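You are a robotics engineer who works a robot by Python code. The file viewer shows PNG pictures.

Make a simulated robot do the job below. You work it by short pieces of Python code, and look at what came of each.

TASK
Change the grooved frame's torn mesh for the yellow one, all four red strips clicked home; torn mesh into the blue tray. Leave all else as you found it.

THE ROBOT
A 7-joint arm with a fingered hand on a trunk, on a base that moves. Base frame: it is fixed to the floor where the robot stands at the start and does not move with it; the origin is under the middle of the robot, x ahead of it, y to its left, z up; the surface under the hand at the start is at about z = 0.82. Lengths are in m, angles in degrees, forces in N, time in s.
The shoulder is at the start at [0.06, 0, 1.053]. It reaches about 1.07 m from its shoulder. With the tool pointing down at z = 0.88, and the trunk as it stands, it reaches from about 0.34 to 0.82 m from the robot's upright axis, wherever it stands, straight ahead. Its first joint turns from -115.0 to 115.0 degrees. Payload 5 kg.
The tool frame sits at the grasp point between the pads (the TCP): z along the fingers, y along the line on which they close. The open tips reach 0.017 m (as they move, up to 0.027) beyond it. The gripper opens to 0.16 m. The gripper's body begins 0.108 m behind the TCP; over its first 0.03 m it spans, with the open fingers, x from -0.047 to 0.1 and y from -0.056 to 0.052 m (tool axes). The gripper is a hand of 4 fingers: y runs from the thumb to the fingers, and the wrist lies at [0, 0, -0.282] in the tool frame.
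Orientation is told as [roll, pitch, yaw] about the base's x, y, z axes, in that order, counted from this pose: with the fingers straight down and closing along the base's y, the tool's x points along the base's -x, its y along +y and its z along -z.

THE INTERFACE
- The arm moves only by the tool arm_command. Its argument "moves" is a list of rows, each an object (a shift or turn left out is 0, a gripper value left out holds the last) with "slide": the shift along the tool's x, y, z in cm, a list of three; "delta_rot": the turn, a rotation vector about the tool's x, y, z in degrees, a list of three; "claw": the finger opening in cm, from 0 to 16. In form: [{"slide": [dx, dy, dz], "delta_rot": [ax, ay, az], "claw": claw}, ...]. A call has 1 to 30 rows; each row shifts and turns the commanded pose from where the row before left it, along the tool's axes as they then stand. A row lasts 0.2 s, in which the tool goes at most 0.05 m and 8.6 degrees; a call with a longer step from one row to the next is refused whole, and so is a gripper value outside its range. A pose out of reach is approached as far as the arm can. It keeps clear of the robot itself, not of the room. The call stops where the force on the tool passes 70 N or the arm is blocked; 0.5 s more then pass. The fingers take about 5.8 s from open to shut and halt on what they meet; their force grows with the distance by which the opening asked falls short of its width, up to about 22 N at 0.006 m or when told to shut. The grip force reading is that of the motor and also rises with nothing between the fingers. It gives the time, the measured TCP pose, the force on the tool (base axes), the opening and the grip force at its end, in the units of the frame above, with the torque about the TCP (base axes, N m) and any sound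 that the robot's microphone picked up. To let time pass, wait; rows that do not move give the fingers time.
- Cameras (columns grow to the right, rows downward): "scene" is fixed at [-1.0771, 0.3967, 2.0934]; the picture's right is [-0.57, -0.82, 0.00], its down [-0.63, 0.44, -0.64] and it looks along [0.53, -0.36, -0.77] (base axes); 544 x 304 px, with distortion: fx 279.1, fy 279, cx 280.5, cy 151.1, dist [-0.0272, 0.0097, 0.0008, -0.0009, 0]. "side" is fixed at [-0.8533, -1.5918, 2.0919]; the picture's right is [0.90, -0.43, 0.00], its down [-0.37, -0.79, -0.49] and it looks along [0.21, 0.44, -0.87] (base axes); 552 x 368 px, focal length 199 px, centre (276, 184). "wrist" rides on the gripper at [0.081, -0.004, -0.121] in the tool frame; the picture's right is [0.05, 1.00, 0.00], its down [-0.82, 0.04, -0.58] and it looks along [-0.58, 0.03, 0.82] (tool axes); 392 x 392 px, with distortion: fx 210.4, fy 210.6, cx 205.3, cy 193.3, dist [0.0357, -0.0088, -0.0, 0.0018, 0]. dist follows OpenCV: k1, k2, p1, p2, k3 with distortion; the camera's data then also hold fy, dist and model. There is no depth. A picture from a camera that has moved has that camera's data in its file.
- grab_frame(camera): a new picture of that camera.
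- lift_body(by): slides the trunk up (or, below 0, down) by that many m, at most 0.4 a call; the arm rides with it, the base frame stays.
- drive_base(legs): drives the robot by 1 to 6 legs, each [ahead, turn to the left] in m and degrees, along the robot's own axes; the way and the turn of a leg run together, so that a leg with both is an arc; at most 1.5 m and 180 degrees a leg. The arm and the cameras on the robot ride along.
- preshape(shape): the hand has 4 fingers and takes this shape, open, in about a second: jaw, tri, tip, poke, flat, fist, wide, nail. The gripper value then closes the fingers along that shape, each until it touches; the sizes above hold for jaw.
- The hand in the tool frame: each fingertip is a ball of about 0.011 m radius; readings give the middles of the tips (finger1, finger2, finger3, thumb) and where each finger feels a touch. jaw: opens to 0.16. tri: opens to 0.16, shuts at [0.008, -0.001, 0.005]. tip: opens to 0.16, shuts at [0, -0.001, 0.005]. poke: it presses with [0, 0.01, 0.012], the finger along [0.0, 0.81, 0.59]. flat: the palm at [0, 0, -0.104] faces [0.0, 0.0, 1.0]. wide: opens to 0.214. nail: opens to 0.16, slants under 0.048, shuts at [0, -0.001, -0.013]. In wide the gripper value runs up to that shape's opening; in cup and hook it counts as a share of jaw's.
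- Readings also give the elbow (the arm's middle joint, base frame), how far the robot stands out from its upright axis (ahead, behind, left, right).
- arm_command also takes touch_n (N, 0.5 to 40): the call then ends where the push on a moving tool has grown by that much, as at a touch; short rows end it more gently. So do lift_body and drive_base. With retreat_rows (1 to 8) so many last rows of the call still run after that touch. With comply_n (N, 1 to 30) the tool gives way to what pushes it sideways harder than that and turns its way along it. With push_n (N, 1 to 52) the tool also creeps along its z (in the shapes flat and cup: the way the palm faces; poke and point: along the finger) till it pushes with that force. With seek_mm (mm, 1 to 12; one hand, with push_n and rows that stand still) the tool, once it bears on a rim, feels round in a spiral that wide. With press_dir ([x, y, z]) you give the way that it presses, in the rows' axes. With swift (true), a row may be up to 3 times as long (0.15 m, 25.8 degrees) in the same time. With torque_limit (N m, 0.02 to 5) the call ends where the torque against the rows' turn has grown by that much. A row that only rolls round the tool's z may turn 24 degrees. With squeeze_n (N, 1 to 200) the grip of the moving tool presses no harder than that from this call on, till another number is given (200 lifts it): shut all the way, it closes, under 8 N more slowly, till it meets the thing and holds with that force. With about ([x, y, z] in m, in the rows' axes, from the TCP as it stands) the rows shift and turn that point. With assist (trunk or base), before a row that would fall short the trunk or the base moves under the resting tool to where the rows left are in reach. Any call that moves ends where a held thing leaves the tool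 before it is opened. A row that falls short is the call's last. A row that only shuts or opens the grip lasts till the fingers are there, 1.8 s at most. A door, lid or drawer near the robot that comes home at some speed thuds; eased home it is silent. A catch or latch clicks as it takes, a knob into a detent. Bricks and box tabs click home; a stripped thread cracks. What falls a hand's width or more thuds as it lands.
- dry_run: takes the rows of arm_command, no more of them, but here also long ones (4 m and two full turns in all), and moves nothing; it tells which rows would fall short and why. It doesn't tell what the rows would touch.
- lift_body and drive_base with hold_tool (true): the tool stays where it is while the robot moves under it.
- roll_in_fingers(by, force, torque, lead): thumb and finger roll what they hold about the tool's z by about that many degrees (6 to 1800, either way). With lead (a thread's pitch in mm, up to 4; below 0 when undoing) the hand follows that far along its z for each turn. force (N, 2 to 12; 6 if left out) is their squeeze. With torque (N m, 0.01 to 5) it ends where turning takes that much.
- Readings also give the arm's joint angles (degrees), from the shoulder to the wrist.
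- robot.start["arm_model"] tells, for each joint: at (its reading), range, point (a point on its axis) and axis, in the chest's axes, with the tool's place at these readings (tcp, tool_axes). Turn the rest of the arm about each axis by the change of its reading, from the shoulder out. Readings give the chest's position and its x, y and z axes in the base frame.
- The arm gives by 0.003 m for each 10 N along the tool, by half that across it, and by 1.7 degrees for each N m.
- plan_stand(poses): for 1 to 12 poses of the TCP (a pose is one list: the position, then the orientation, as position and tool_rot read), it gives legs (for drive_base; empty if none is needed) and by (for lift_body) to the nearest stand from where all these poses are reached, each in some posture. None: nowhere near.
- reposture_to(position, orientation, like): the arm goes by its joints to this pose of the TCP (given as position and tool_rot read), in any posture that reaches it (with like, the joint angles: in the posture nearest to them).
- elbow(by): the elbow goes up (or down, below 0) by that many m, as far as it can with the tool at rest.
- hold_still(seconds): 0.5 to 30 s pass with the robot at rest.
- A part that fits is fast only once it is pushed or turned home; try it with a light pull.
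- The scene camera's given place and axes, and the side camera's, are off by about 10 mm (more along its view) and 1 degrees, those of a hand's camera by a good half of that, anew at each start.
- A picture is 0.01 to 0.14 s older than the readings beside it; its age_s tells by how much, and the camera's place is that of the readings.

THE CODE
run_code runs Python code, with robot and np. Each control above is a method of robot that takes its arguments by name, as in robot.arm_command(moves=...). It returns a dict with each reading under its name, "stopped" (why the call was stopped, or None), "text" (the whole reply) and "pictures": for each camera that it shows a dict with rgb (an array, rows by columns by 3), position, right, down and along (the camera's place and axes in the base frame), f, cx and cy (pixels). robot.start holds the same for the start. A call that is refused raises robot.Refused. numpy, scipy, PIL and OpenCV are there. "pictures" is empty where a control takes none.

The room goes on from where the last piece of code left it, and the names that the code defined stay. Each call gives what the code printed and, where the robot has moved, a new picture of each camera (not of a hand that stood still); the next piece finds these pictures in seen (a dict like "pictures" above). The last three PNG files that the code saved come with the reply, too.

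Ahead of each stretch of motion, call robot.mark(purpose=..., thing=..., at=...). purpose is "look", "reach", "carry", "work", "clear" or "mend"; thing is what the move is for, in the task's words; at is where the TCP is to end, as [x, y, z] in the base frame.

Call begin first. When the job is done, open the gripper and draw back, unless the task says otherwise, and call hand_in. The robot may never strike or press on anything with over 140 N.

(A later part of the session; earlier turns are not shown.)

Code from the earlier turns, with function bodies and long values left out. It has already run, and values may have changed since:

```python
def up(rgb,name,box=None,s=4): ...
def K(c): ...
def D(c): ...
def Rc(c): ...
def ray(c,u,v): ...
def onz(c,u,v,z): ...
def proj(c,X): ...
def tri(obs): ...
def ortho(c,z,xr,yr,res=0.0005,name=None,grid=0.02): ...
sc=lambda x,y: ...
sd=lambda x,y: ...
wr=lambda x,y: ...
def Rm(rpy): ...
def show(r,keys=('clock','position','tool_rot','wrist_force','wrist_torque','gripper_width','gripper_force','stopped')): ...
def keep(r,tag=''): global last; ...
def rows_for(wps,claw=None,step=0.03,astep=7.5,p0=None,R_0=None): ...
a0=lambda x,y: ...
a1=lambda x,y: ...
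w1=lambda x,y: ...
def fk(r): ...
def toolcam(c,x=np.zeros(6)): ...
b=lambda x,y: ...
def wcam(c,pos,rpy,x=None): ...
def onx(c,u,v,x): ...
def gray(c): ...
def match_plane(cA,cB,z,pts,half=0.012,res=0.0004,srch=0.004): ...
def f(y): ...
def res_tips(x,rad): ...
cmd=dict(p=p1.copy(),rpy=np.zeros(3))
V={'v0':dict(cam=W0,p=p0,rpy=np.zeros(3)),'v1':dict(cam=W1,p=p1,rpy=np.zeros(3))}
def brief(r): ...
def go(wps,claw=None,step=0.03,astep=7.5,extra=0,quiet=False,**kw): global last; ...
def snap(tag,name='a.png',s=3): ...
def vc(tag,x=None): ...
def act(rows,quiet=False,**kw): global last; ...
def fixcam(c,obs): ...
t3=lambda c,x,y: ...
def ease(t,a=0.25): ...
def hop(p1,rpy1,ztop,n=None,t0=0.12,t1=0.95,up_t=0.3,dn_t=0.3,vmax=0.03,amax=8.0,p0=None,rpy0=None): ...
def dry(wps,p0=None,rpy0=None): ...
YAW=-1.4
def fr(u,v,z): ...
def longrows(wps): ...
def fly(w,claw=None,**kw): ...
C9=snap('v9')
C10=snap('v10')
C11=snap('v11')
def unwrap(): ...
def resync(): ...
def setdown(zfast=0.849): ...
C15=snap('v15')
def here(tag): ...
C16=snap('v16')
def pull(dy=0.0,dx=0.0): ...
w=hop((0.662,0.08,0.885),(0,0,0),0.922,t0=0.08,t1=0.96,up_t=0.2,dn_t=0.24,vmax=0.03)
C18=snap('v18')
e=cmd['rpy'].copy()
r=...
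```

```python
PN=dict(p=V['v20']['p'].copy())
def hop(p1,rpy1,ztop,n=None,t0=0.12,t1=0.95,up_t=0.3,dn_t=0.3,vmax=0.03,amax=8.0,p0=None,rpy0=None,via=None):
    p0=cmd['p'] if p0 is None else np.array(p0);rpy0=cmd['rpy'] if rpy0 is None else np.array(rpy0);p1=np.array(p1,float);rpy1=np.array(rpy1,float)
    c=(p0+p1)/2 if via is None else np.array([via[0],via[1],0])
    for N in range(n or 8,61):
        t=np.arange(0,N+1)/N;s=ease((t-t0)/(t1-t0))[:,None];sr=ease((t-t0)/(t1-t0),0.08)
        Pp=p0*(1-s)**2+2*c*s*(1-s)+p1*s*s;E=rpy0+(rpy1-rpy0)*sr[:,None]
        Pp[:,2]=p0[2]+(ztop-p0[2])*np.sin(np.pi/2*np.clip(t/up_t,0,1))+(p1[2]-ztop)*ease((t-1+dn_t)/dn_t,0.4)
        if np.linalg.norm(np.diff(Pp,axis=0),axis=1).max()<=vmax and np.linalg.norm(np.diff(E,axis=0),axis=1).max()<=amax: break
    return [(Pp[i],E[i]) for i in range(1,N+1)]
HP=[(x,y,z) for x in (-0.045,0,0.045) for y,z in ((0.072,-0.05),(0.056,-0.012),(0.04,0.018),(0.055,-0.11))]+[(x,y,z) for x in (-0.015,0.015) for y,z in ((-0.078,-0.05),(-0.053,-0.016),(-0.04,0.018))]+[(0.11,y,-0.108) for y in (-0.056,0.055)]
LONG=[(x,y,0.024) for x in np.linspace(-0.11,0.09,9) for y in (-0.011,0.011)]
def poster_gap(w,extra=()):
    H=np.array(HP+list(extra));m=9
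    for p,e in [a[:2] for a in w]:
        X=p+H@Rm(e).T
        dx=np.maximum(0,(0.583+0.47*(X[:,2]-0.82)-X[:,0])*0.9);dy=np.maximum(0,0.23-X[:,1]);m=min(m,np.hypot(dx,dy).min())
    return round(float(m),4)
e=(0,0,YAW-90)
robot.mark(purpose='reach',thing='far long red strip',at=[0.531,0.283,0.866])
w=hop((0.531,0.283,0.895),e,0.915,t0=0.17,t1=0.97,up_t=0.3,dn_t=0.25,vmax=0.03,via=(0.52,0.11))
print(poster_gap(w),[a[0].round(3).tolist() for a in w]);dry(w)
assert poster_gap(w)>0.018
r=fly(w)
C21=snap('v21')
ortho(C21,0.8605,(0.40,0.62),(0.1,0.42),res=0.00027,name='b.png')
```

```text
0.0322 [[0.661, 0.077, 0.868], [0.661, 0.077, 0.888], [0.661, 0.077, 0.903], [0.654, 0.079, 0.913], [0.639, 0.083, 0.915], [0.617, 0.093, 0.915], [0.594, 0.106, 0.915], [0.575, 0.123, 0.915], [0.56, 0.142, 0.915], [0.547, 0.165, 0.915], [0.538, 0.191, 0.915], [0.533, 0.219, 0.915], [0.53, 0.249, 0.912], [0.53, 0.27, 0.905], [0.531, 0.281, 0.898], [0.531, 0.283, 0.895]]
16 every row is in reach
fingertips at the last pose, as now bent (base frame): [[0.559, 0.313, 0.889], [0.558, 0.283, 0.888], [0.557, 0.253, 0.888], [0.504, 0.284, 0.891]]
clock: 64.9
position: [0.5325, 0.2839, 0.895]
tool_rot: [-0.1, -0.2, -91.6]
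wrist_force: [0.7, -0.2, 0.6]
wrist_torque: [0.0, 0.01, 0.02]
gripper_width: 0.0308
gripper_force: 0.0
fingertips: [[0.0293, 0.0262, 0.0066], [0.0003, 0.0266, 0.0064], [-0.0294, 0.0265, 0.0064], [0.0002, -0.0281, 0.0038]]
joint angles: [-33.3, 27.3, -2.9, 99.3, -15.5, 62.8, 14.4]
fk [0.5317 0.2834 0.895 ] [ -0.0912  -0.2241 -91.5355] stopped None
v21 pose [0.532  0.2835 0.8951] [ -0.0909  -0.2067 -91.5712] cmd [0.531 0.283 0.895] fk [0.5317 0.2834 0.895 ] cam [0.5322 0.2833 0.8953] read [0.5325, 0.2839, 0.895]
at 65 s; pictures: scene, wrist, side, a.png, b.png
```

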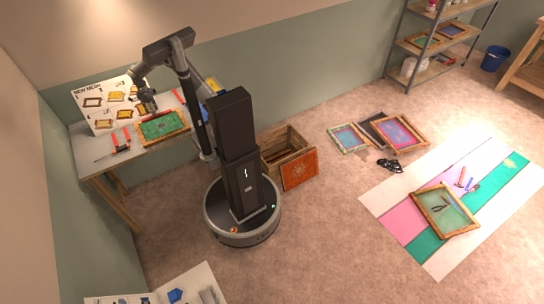

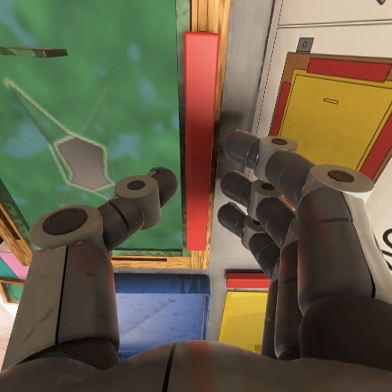

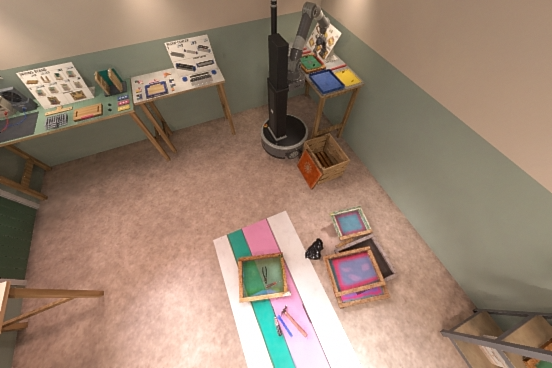

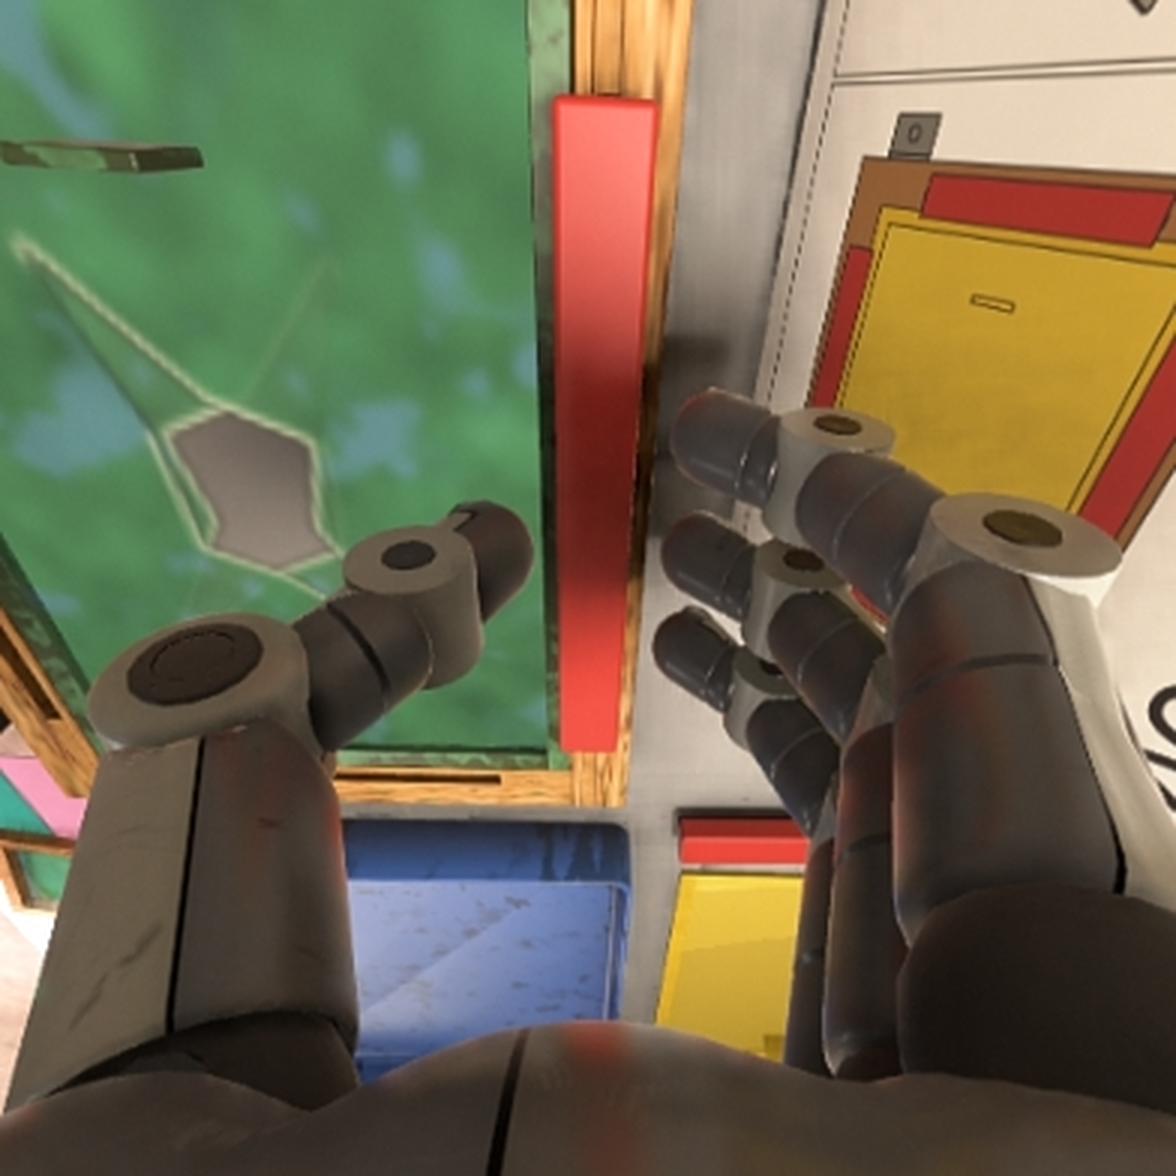

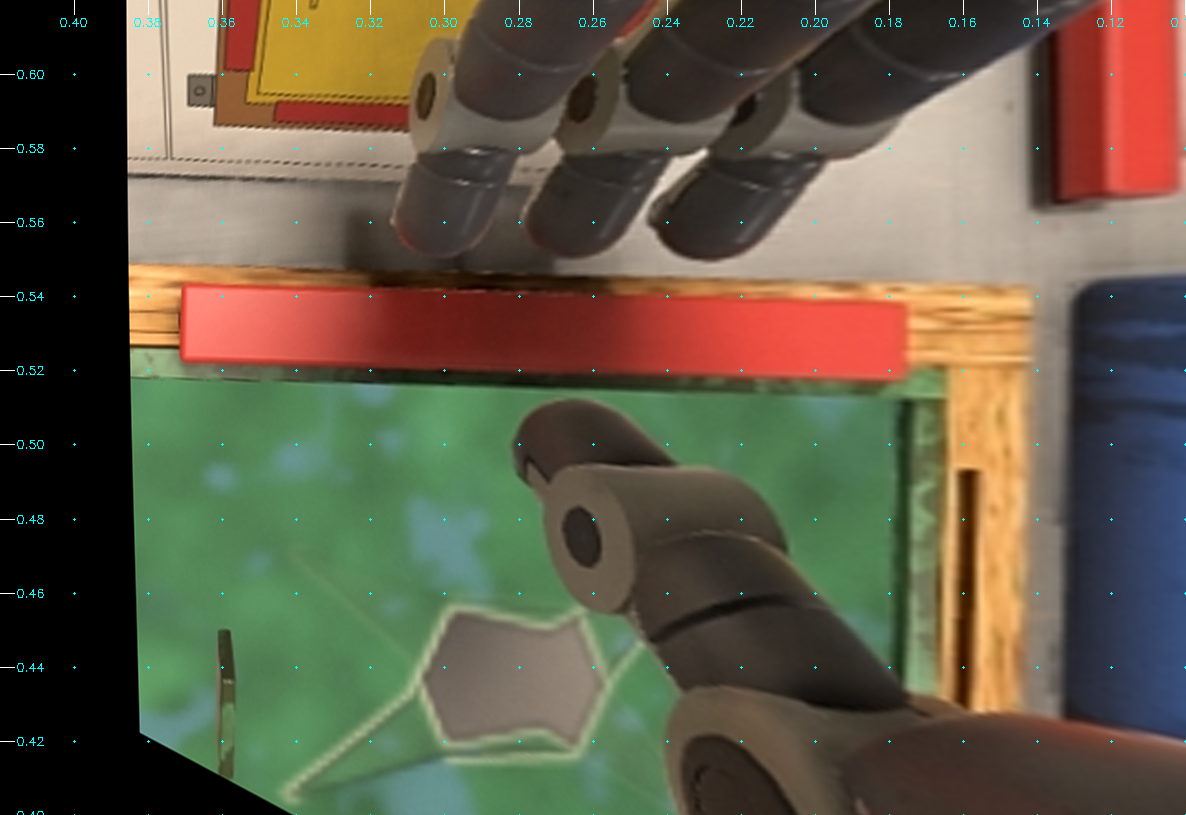

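```python
here('v21');e=cmd['rpy'].copy()
r=go([((0.5311,0.283,0.884),e,None,0.006),((0.5311,0.283,0.871),e,None,0.005),((0.5311,0.283,0.859),e,None,0.0012)],touch_n=3)
assert r['stopped'] and r['position'][2]<0.869
r=act([dict(claw=0),{},{}],push_n=4)
C22=snap('v22','b.png')
assert 0.017<r['gripper_width']<0.022
robot.mark(purpose='work',thing='far long red strip',at=[0.531,0.283,0.884])
cmd['rpy']=e.copy()
r=pull(0.0)
C23=snap('v23')
```

```text
clock: 67.6
position: [0.5319, 0.2838, 0.8654]
tool_rot: [0.0, -0.2, -91.4]
wrist_force: [-0.2, -0.4, 0.5]
wrist_torque: [-0.05, 0.02, -0.01]
gripper_width: 0.0308
gripper_force: 0.0
fingertips: [[0.0293, 0.0262, 0.0066], [0.0003, 0.0266, 0.0064], [-0.0294, 0.0265, 0.0064], [0.0002, -0.0281, 0.0038]]
touch: [-, -, -, [0.0041, -0.0304, 0.0188]]
joint angles: [-33.1, 29.4, -2.7, 100.7, -14.1, 58.5, 15.5]
stopped in row 11: the force on the tool changed by as much as was asked; the commanded pose now lies on the row's line, as far along as the tool got
fk [0.5312 0.2825 0.8666] [ -0.0315  -0.1784 -91.3976] stopped stopped in row 11: the force on the tool changed by as much as was asked; the commanded pose now lies on the row's line, as far along as the tool got
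clock: 69.3
position: [0.532, 0.2838, 0.8652]
tool_rot: [0.0, -0.1, -91.4]
wrist_force: [0.2, 1.1, 3.9]
mean force: [0.71, 1.02, 3.13]
wrist_torque: [-0.02, 0.05, -0.01]
gripper_width: 0.0184
gripper_force: 22.2
fingertips: [[0.0298, 0.0189, 0.0057], [0.0006, 0.0189, 0.0065], [-0.0303, 0.0193, 0.0057], [0.0006, -0.0208, 0.0034]]
touch: [[0.0315, 0.0123, 0.0083], [0.0014, 0.0119, 0.0079], [-0.0301, 0.0107, 0.0089], [0.0, -0.0128, 0.0074]]
joint angles: [-33.1, 29.4, -2.6, 100.7, -14.0, 58.4, 15.5]
fk [0.5309 0.2839 0.8666] [ -0.0153  -0.0549 -91.3189] stopped None
v22 pose [0.5315 0.2837 0.8664] [ -0.0394  -0.0937 -91.3671] cmd [0.5313 0.2839 0.866 ] fk [0.5309 0.2839 0.8666] cam [0.5323 0.283  0.8672] read [0.532, 0.2838, 0.8652]
clock: 71.4
position: [0.5309, 0.2841, 0.8828]
tool_rot: [0.1, -0.1, -91.4]
wrist_force: [0.7, -0.2, -0.9]
wrist_torque: [-0.03, -0.02, -0.04]
gripper_width: 0.018
gripper_force: 22.0
fingertips: [[0.0298, 0.0189, 0.0057], [0.0006, 0.0189, 0.0065], [-0.0303, 0.0193, 0.0057], [0.0006, -0.0208, 0.0034]]
touch: [[0.0295, 0.0116, 0.0066], [0.0003, 0.0115, 0.0054], [-0.0293, 0.0111, 0.0056], [0.0001, -0.0105, 0.0064]]
joint angles: [-33.2, 28.0, -2.7, 100.2, -14.8, 60.7, 14.9]
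heard: pop
fk [0.5303 0.2835 0.883 ] [ -0.0115  -0.0838 -91.3491] stopped None
v23 pose [0.5308 0.2835 0.8831] [  0.0331  -0.0952 -91.3705] cmd [0.5306 0.2837 0.8829] fk [0.5303 0.2835 0.883 ] cam [0.5316 0.2831 0.8835] read [0.5309, 0.2841, 0.8828]
at 71 s; pictures: scene, wrist, side, b.png, a.png
```

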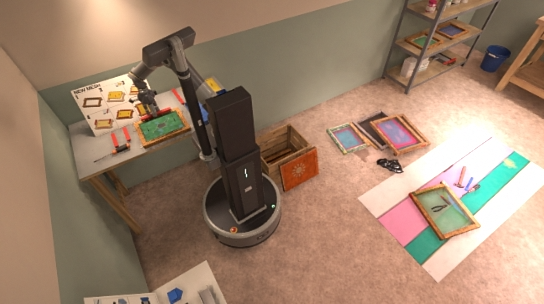

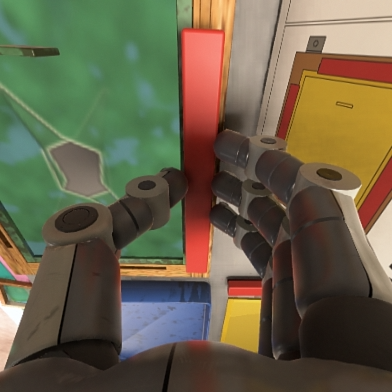

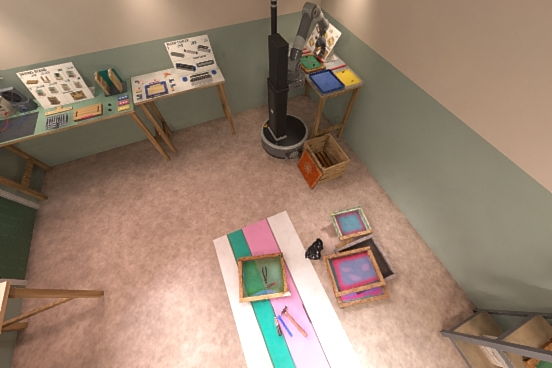

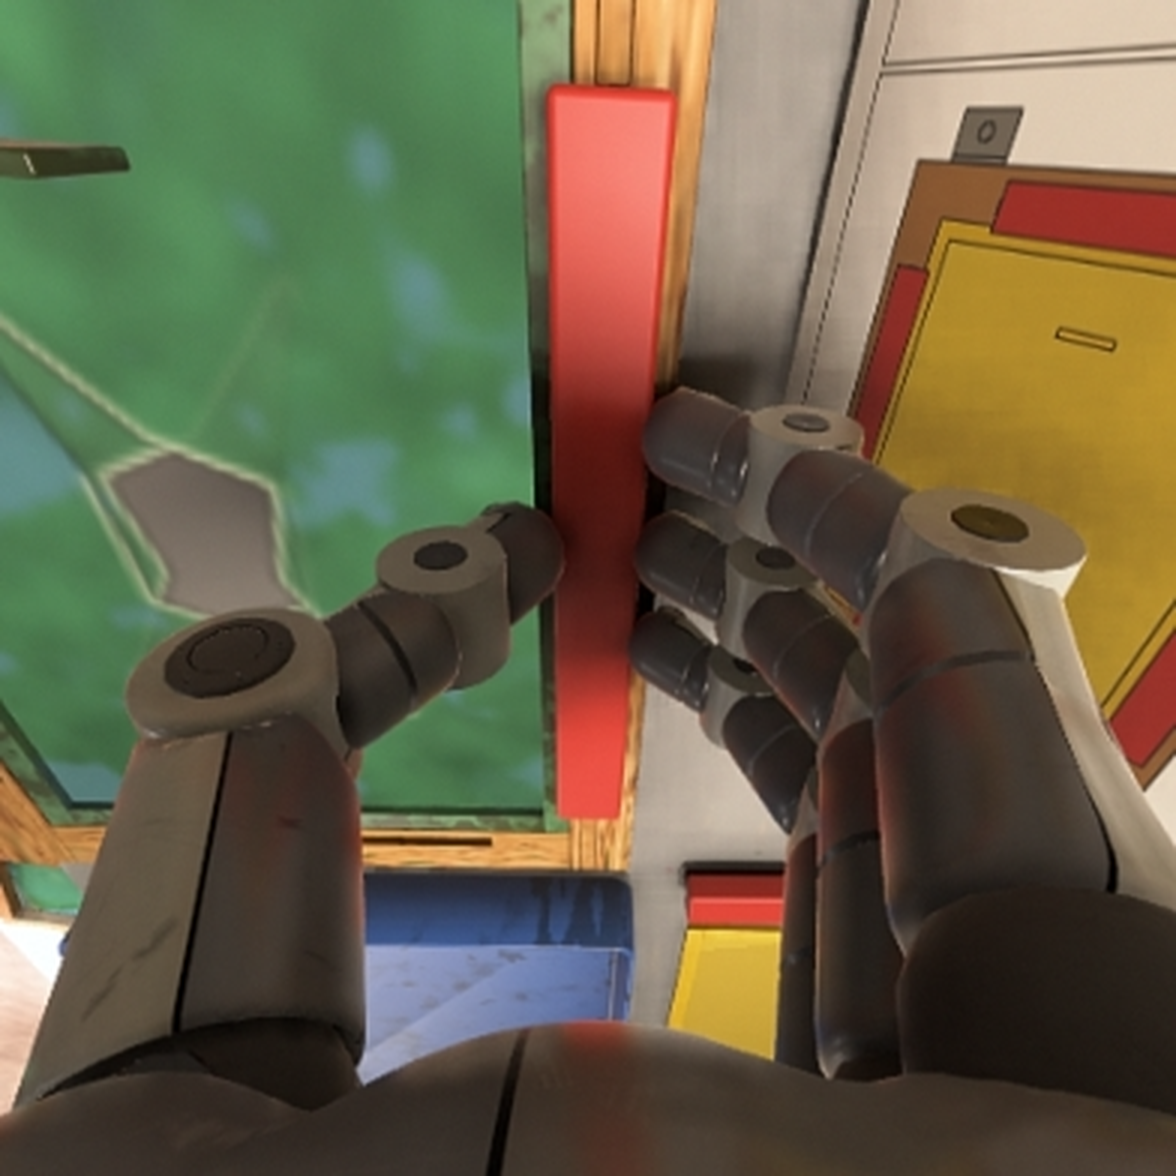

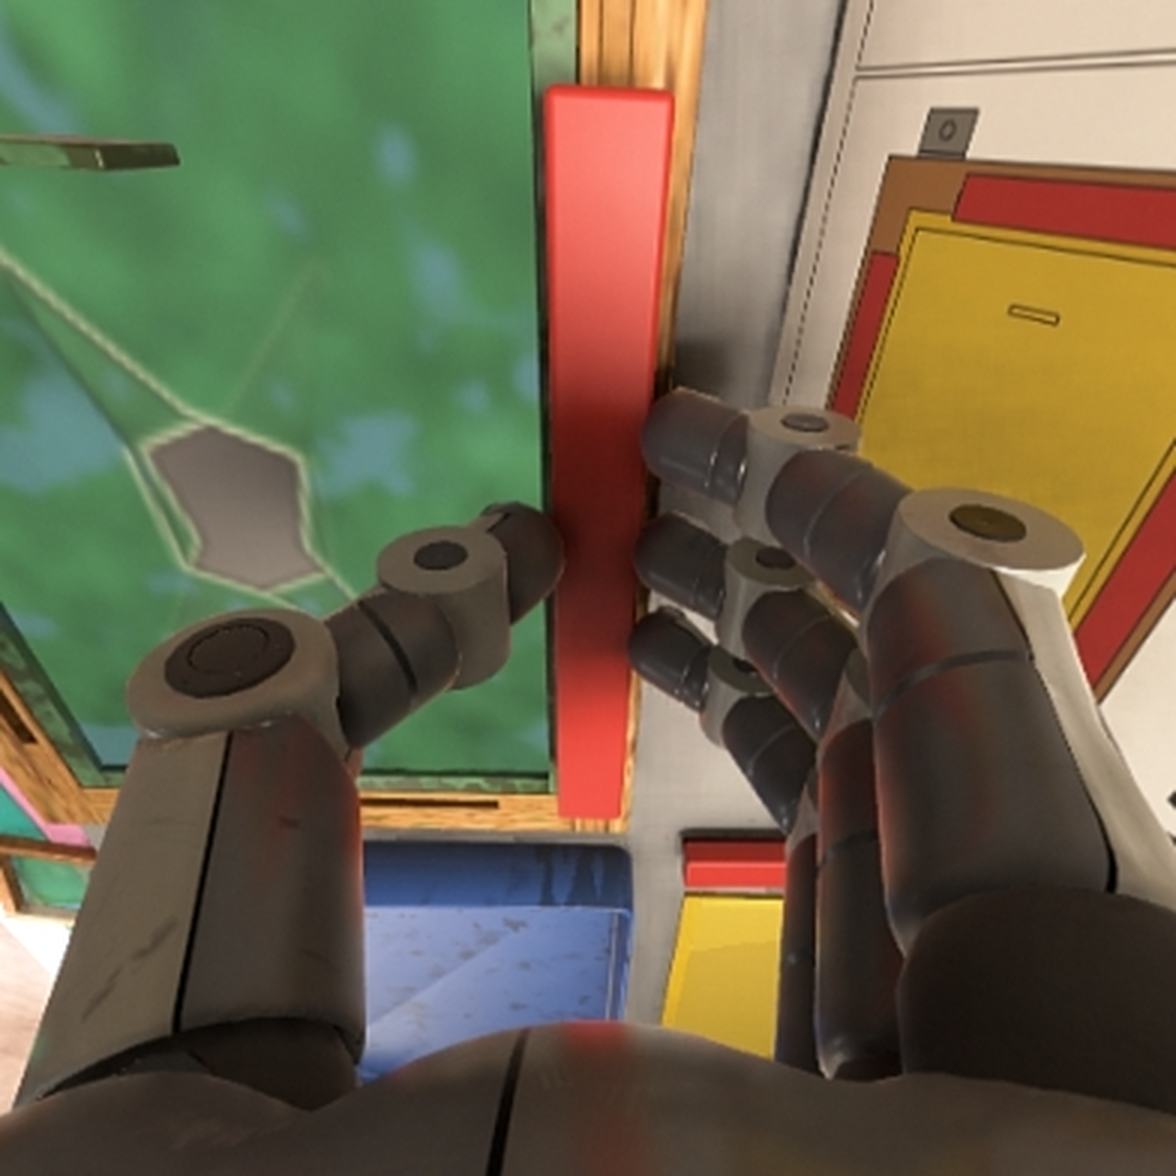

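```python
robot.mark(purpose='carry',thing='far long red strip',at=[0.662,0.141,0.846])
w=hop((0.662,0.141,0.862),(0,0,0),0.912,t0=0.08,t1=0.85,up_t=0.22,dn_t=0.3,vmax=0.025,via=(0.52,0.13))
print(poster_gap(w,LONG),[a[0].round(3).tolist() for a in w]);dry(w)
assert poster_gap(w,LONG)>0.015
r=fly(w)
C24=snap('v24')
```

```text
0.017 [[0.531, 0.284, 0.895], [0.53, 0.282, 0.905], [0.53, 0.271, 0.911], [0.53, 0.252, 0.912], [0.533, 0.228, 0.912], [0.538, 0.205, 0.912], [0.547, 0.186, 0.912], [0.559, 0.17, 0.912], [0.575, 0.157, 0.912], [0.593, 0.148, 0.912], [0.615, 0.143, 0.912], [0.637, 0.14, 0.912], [0.653, 0.14, 0.907], [0.661, 0.141, 0.894], [0.662, 0.141, 0.878], [0.662, 0.141, 0.866], [0.662, 0.141, 0.862]]
17 every row is in reach
fingertips at the last pose, as now bent (base frame): [[0.632, 0.159, 0.856], [0.662, 0.159, 0.856], [0.692, 0.159, 0.856], [0.662, 0.119, 0.858]]
clock: 75.2
position: [0.6617, 0.1402, 0.861]
tool_rot: [-0.2, -0.1, -0.3]
wrist_force: [-0.2, 0.1, -0.9]
wrist_torque: [0.0, 0.03, -0.01]
gripper_width: 0.018
gripper_force: 22.4
fingertips: [[0.0298, 0.0189, 0.0057], [0.0006, 0.0189, 0.0065], [-0.0303, 0.0193, 0.0057], [0.0006, -0.0208, 0.0034]]
touch: [[0.0301, 0.0111, 0.0061], [-0.0001, 0.0115, 0.0054], [-0.0299, 0.0112, 0.0058], [-0.0002, -0.0111, 0.0058]]
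joint angles: [-5.6, 38.7, 11.0, 86.2, -26.4, 65.5, -88.5]
fk [0.6608 0.1404 0.8612] [-0.2114 -0.0934 -0.283 ] stopped None
v24 pose [0.6616 0.1404 0.8612] [-0.2196 -0.1016 -0.2862] cmd [0.662 0.141 0.862] fk [0.6608 0.1404 0.8612] cam [0.6629 0.1405 0.8613] read [0.6617, 0.1402, 0.861]
at 75 s; pictures: scene, wrist, side, a.png
```

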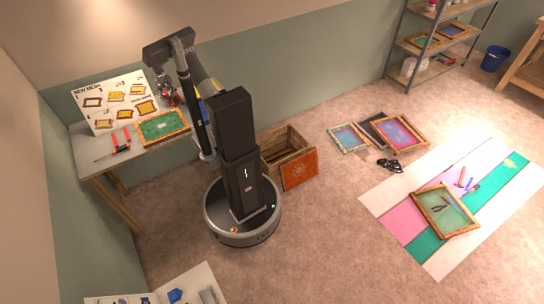

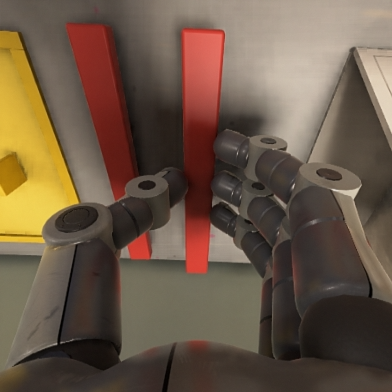

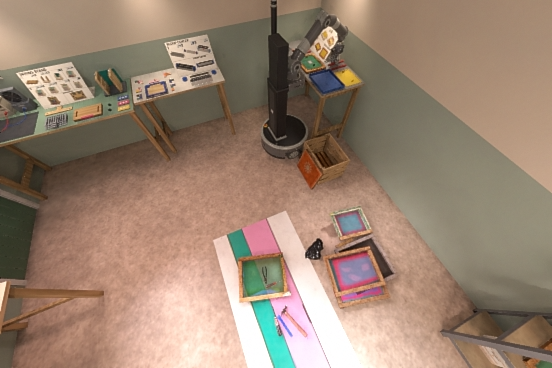

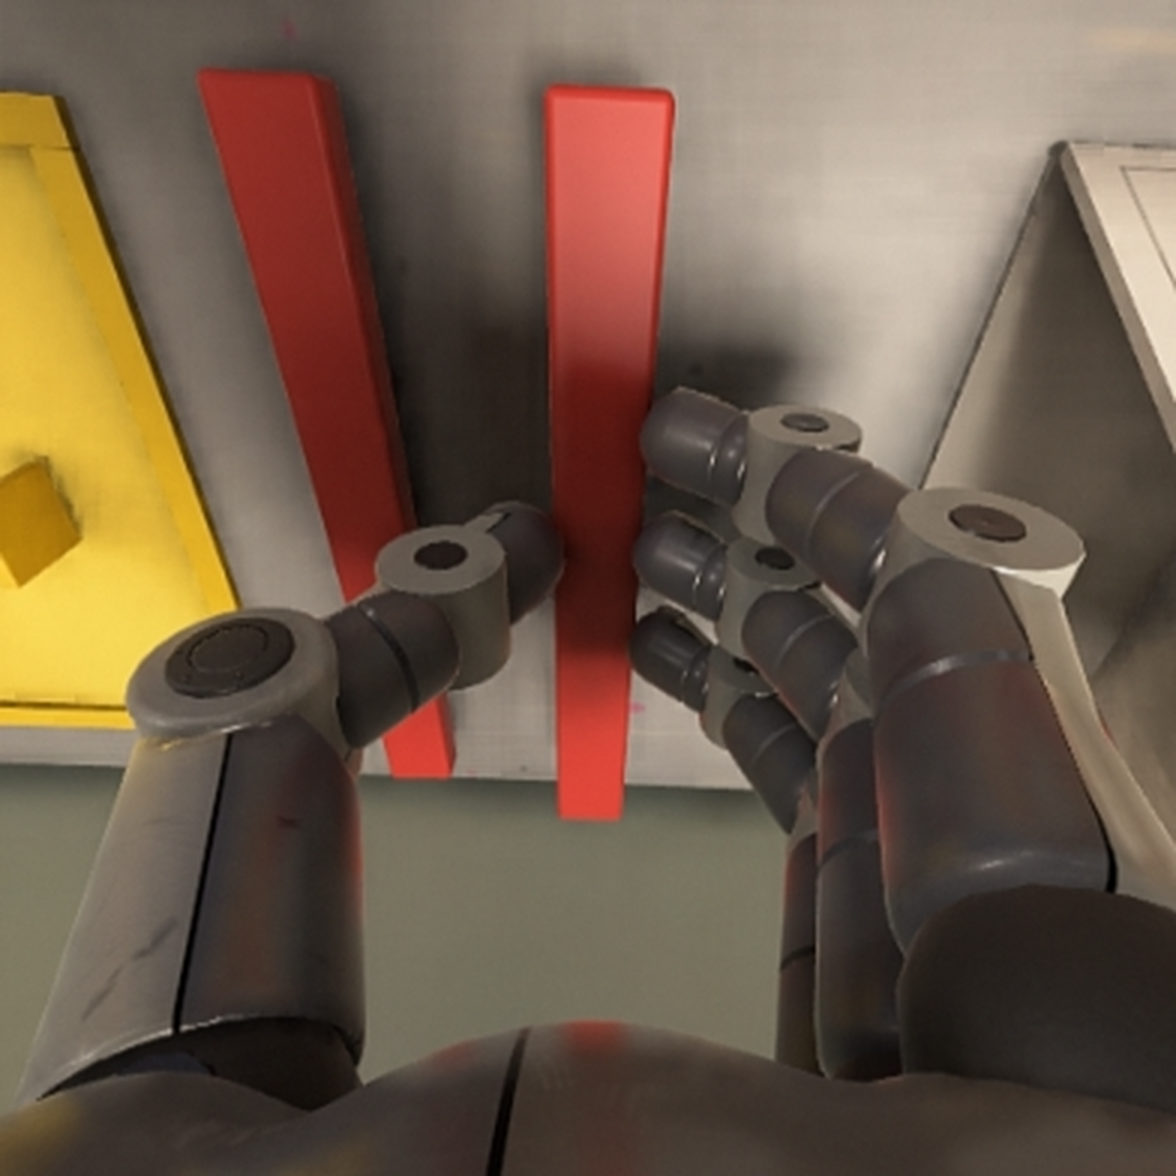

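```python
r=setdown(0.850)
C25=snap('v25',None)
if r['stopped'] and r['position'][2]<0.8485:
    robot.mark(purpose='clear',thing='far long red strip',at=[0.662,0.141,0.89])
    r=act([dict(claw=3.1),{}])
C26=snap('v26')
PF=dict(p=V['v26']['p'].copy())
```

```text
clock: 77.5
position: [0.6619, 0.141, 0.8469]
tool_rot: [-0.2, -0.1, -0.3]
wrist_force: [0.3, -0.2, 1.5]
wrist_torque: [0.02, 0.02, -0.02]
gripper_width: 0.018
gripper_force: 21.7
fingertips: [[0.0298, 0.0189, 0.0057], [0.0006, 0.0189, 0.0065], [-0.0303, 0.0193, 0.0057], [0.0006, -0.0208, 0.0034]]
touch: [[0.0301, 0.0106, 0.0055], [0.0002, 0.0109, 0.006], [-0.0295, 0.0108, 0.0063], [0.0003, -0.0105, 0.0058]]
joint angles: [-5.6, 40.0, 10.9, 86.5, -26.2, 63.6, -87.6]
stopped in row 9: the force on the tool changed by as much as was asked; the commanded pose now lies on the row's line, as far along as the tool got
fk [0.6618 0.1394 0.8454] [-0.2666 -0.1141 -0.3813] stopped stopped in row 9: the force on the tool changed by as much as was asked; the commanded pose now lies on the row's line, as far along as the tool got
v25 pose [0.6622 0.1398 0.8461] [-0.2227 -0.1584 -0.3555] cmd [0.6618 0.1401 0.846 ] fk [0.6618 0.1394 0.8454] cam [0.6631 0.1394 0.8466] read [0.6619, 0.141, 0.8469]
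clock: 78.9
position: [0.6619, 0.1411, 0.8467]
tool_rot: [-0.2, -0.1, -0.3]
wrist_force: [0.5, 0.6, -0.3]
mean force: [-0.17, 0.1, 0.77]
wrist_torque: [-0.01, 0.04, 0.03]
gripper_width: 0.0299
gripper_force: 0.1
fingertips: [[0.0294, 0.026, 0.0057], [-0.0001, 0.0255, 0.0064], [-0.0301, 0.026, 0.007], [0.0003, -0.0273, 0.0044]]
joint angles: [-5.6, 40.0, 10.9, 86.5, -26.2, 63.5, -87.6]
fk [0.6622 0.1394 0.8455] [-0.2631 -0.2004 -0.3309] stopped None
v26 pose [0.6624 0.1398 0.8461] [-0.2201 -0.1906 -0.3389] cmd [0.6618 0.1401 0.846 ] fk [0.6622 0.1394 0.8455] cam [0.6631 0.1394 0.8464] read [0.6619, 0.1411, 0.8467]
at 79 s; pictures: scene, wrist, side, a.png
```

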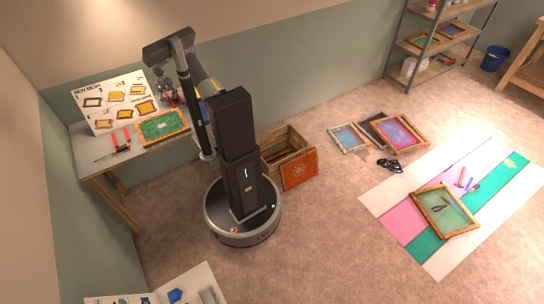

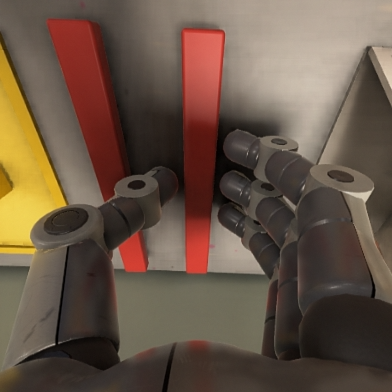

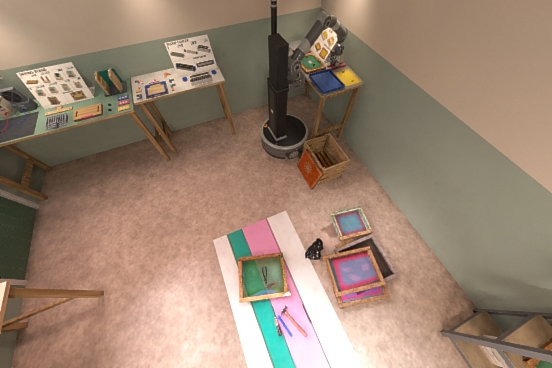

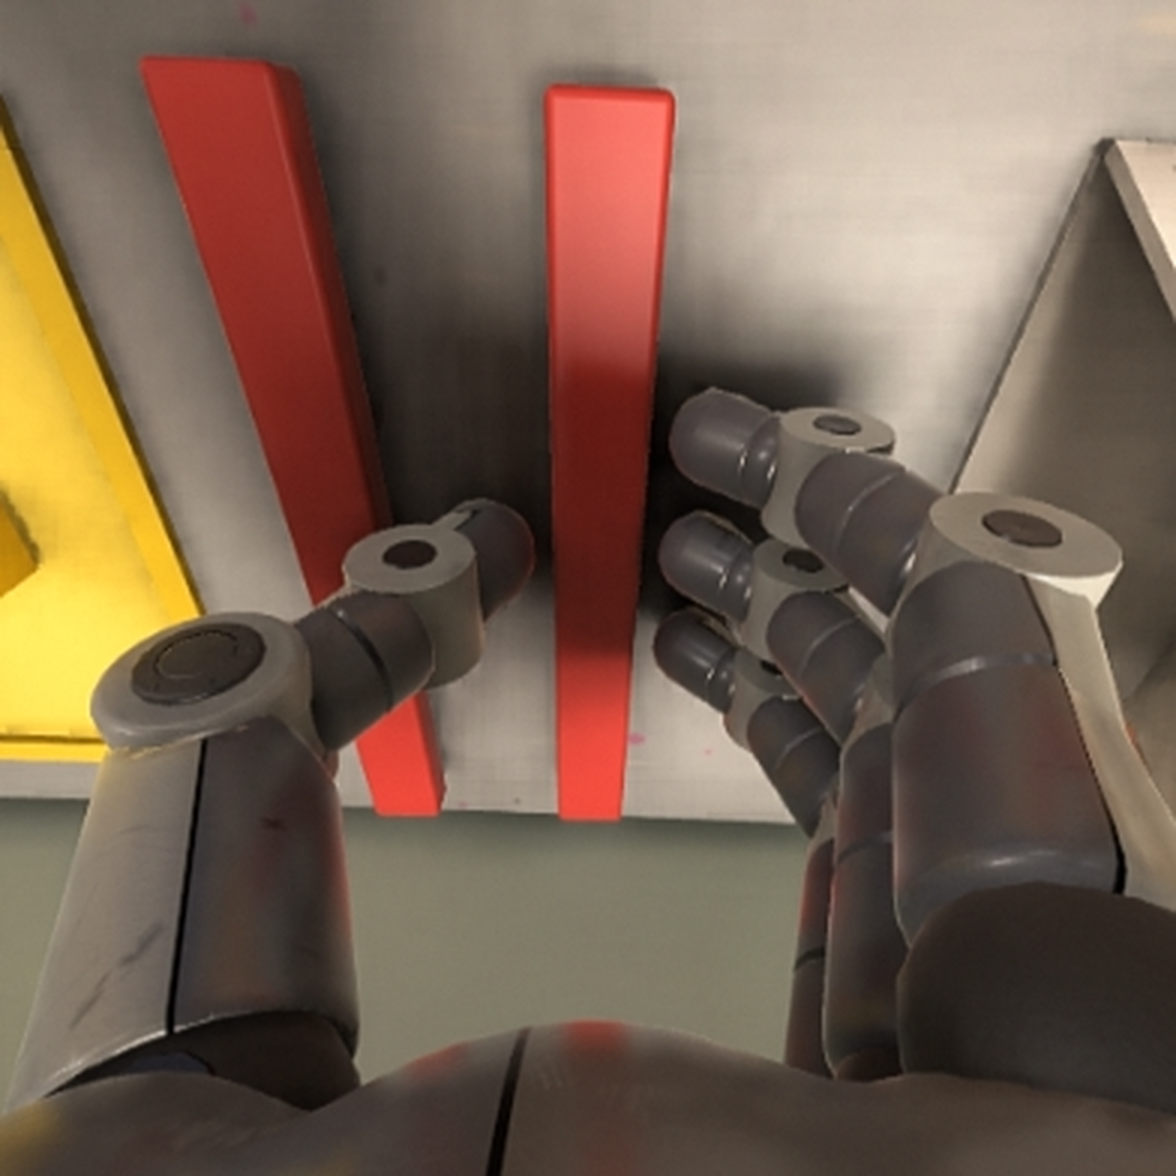

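```python
def withclaw(w,claw,k=4): return [(a[0],a[1],claw if i>=k else None) for i,a in enumerate(w)]
here('v26');e=(0,0,YAW)
robot.mark(purpose='reach',thing='torn mesh',at=[0.431,0.361,0.866])
w=hop((0.431,0.361,0.902),e,0.915,t0=0.16,t1=0.98,up_t=0.3,dn_t=0.25,vmax=0.034,via=(0.47,0.15))
print(poster_gap(w),[a[0].round(3).tolist() for a in w]);dry(w)
assert poster_gap(w)>0.015
r=fly(withclaw(w,1.8))
C27=snap('v27')
ortho(C27,0.872,(0.32,0.58),(0.2,0.48),res=0.00027,name='b.png')
```

```text
0.0131 [[0.662, 0.14, 0.866], [0.662, 0.14, 0.884], [0.662, 0.14, 0.899], [0.657, 0.14, 0.909], [0.642, 0.142, 0.915], [0.619, 0.145, 0.915], [0.59, 0.152, 0.915], [0.562, 0.163, 0.915], [0.537, 0.178, 0.915], [0.514, 0.195, 0.915], [0.494, 0.216, 0.915], [0.476, 0.24, 0.915], [0.46, 0.267, 0.915], [0.448, 0.298, 0.915], [0.439, 0.326, 0.912], [0.434, 0.347, 0.907], [0.431, 0.359, 0.903], [0.431, 0.361, 0.902]]
18 every row is in reach
fingertips at the last pose, as now bent (base frame): [[0.402, 0.388, 0.896], [0.432, 0.388, 0.896], [0.462, 0.387, 0.895], [0.43, 0.334, 0.898]]
Traceback (most recent call last):
  File "code33", line 7, in <module>
    assert poster_gap(w)>0.015
           ^^^^^^^^^^^^^^^^^^^
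AssertionError
at 79 s; pictures: scene, wrist, side
```

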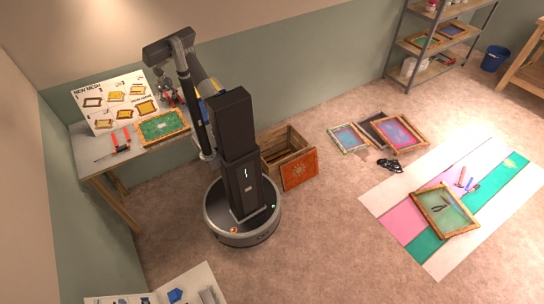

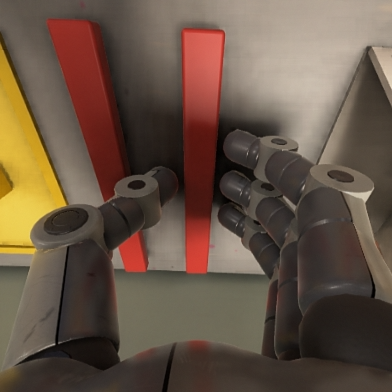

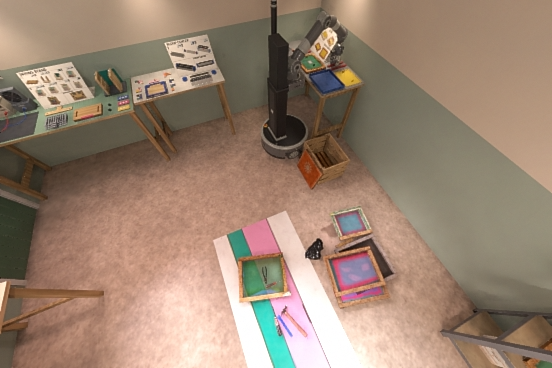

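```python
w=hop((0.431,0.361,0.902),e,0.915,t0=0.16,t1=0.98,up_t=0.3,dn_t=0.25,vmax=0.034,via=(0.47,0.115))
print(poster_gap(w))
assert poster_gap(w)>0.015
r=fly(withclaw(w,1.8))
C27=snap('v27')
ortho(C27,0.872,(0.32,0.58),(0.2,0.48),res=0.00027,name='b.png')
```

```text
0.0182
clock: 83.3
position: [0.4301, 0.3621, 0.9036]
tool_rot: [-0.1, 0.2, -1.3]
wrist_force: [-1.1, 0.6, -0.5]
wrist_torque: [-0.03, -0.03, 0.01]
gripper_width: 0.0176
gripper_force: 0.0
fingertips: [[0.0302, 0.0203, 0.007], [0.0001, 0.0199, 0.0061], [-0.0303, 0.0199, 0.0055], [0.0003, -0.0228, 0.0041]]
joint angles: [-27.5, 23.7, 20.4, 105.6, -26.8, 61.6, -52.7]
fk [0.4303 0.3613 0.9023] [-0.153   0.0879 -1.3443] stopped None
v27 pose [0.4303 0.3616 0.9029] [-0.1376  0.1652 -1.3024] cmd [0.431 0.361 0.902] fk [0.4303 0.3613 0.9023] cam [0.4304 0.3617 0.9036] read [0.4301, 0.3621, 0.9036]
at 83 s; pictures: scene, wrist, side, a.png, b.png
```

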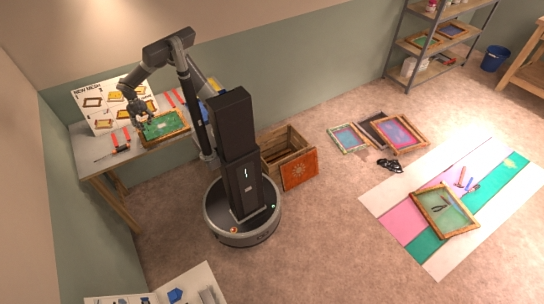

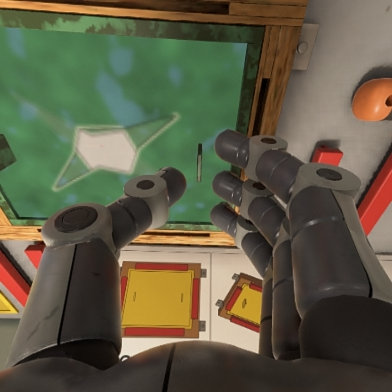

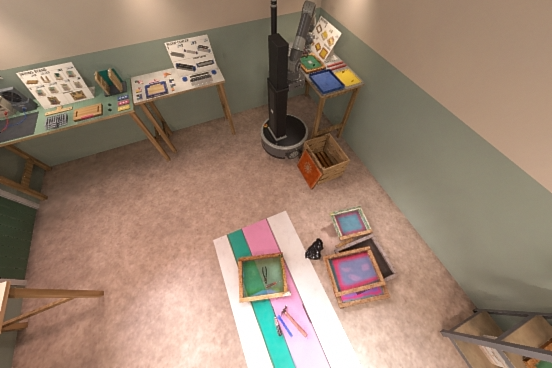

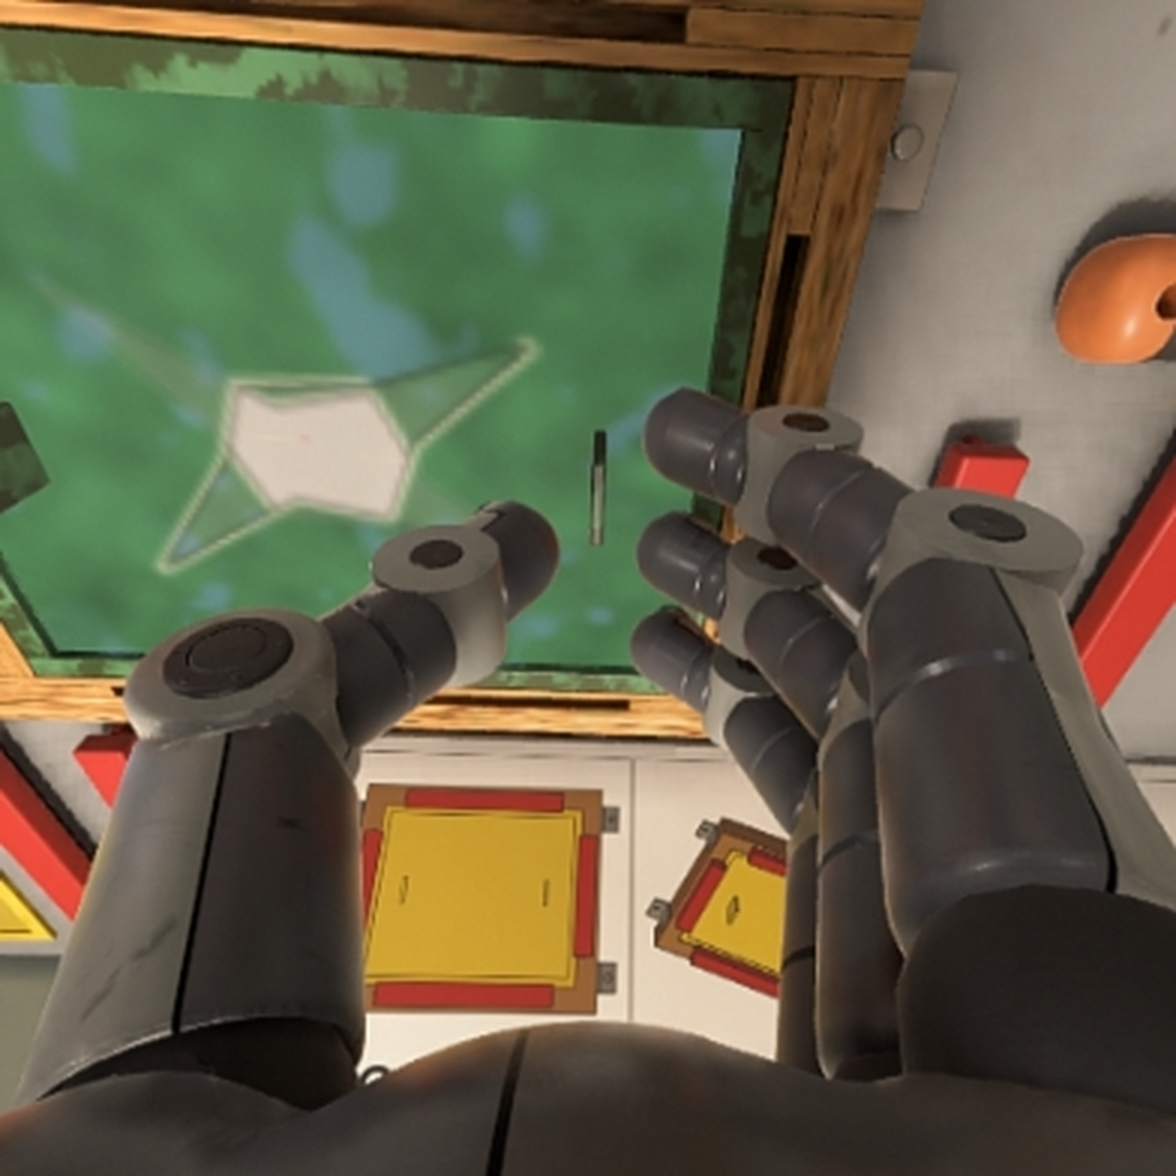

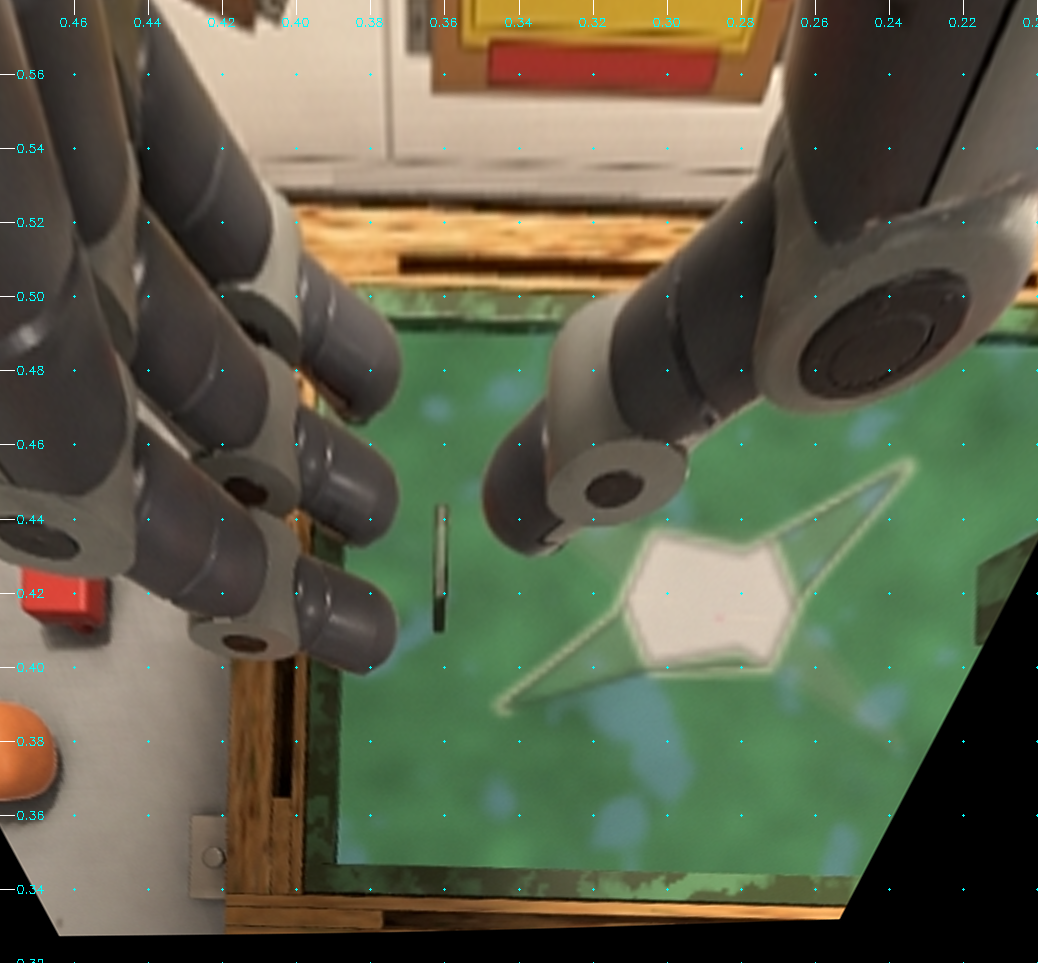

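```python
here('v27')
r=go([((0.4310,0.3612,0.890),e,None,0.0065),((0.4310,0.3612,0.871),e,None,0.005),((0.4310,0.3612,0.860),e,None,0.0012)],touch_n=2.5)
assert r['stopped'] and r['position'][2]<0.869
r=act([dict(claw=0),{},{}],push_n=2)
C28=snap('v28')
```

```text
clock: 86.2
position: [0.4313, 0.3599, 0.8654]
tool_rot: [-0.1, 0.2, -1.3]
wrist_force: [-0.7, 0.0, 0.4]
wrist_torque: [-0.04, -0.02, 0.0]
gripper_width: 0.0178
gripper_force: 0.0
fingertips: [[0.0301, 0.0192, 0.0068], [0.0001, 0.0199, 0.0061], [-0.0303, 0.0199, 0.0055], [0.0003, -0.0228, 0.0041]]
touch: [-, -, -, [-0.0029, -0.0247, 0.0193]]
joint angles: [-28.0, 26.8, 19.8, 107.0, -26.8, 56.4, -50.0]
stopped in row 11: the force on the tool changed by as much as was asked; the commanded pose now lies on the row's line, as far along as the tool got
fk [0.431  0.3615 0.867 ] [-0.0778  0.0889 -1.2775] stopped stopped in row 11: the force on the tool changed by as much as was asked; the commanded pose now lies on the row's line, as far along as the tool got
clock: 88.2
position: [0.4314, 0.3594, 0.8658]
tool_rot: [0.0, 0.2, -1.3]
wrist_force: [-1.0, -2.9, 0.9]
mean force: [-0.48, -2.62, 2.25]
wrist_torque: [0.08, 0.0, -0.01]
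gripper_width: 0.0
gripper_force: 21.8
fingertips: [[0.0298, -0.0028, 0.0015], [-0.0004, 0.0117, 0.0061], [-0.0303, -0.0004, 0.002], [0.0004, -0.0101, 0.0022]]
touch: [-, [-0.0005, 0.0059, 0.0103], -, [-0.0001, -0.0004, 0.0039]]
joint angles: [-27.8, 26.7, 19.9, 107.1, -26.6, 56.2, -50.1]
fk [0.4312 0.3611 0.8675] [ 0.1465  0.0747 -1.3118] stopped None
v28 pose [0.4313 0.3606 0.8672] [ 0.0747  0.1396 -1.3055] cmd [0.4313 0.3604 0.8668] fk [0.4312 0.3611 0.8675] cam [0.4314 0.3606 0.8678] read [0.4314, 0.3594, 0.8658]
at 88 s; pictures: scene, wrist, side, a.png
```

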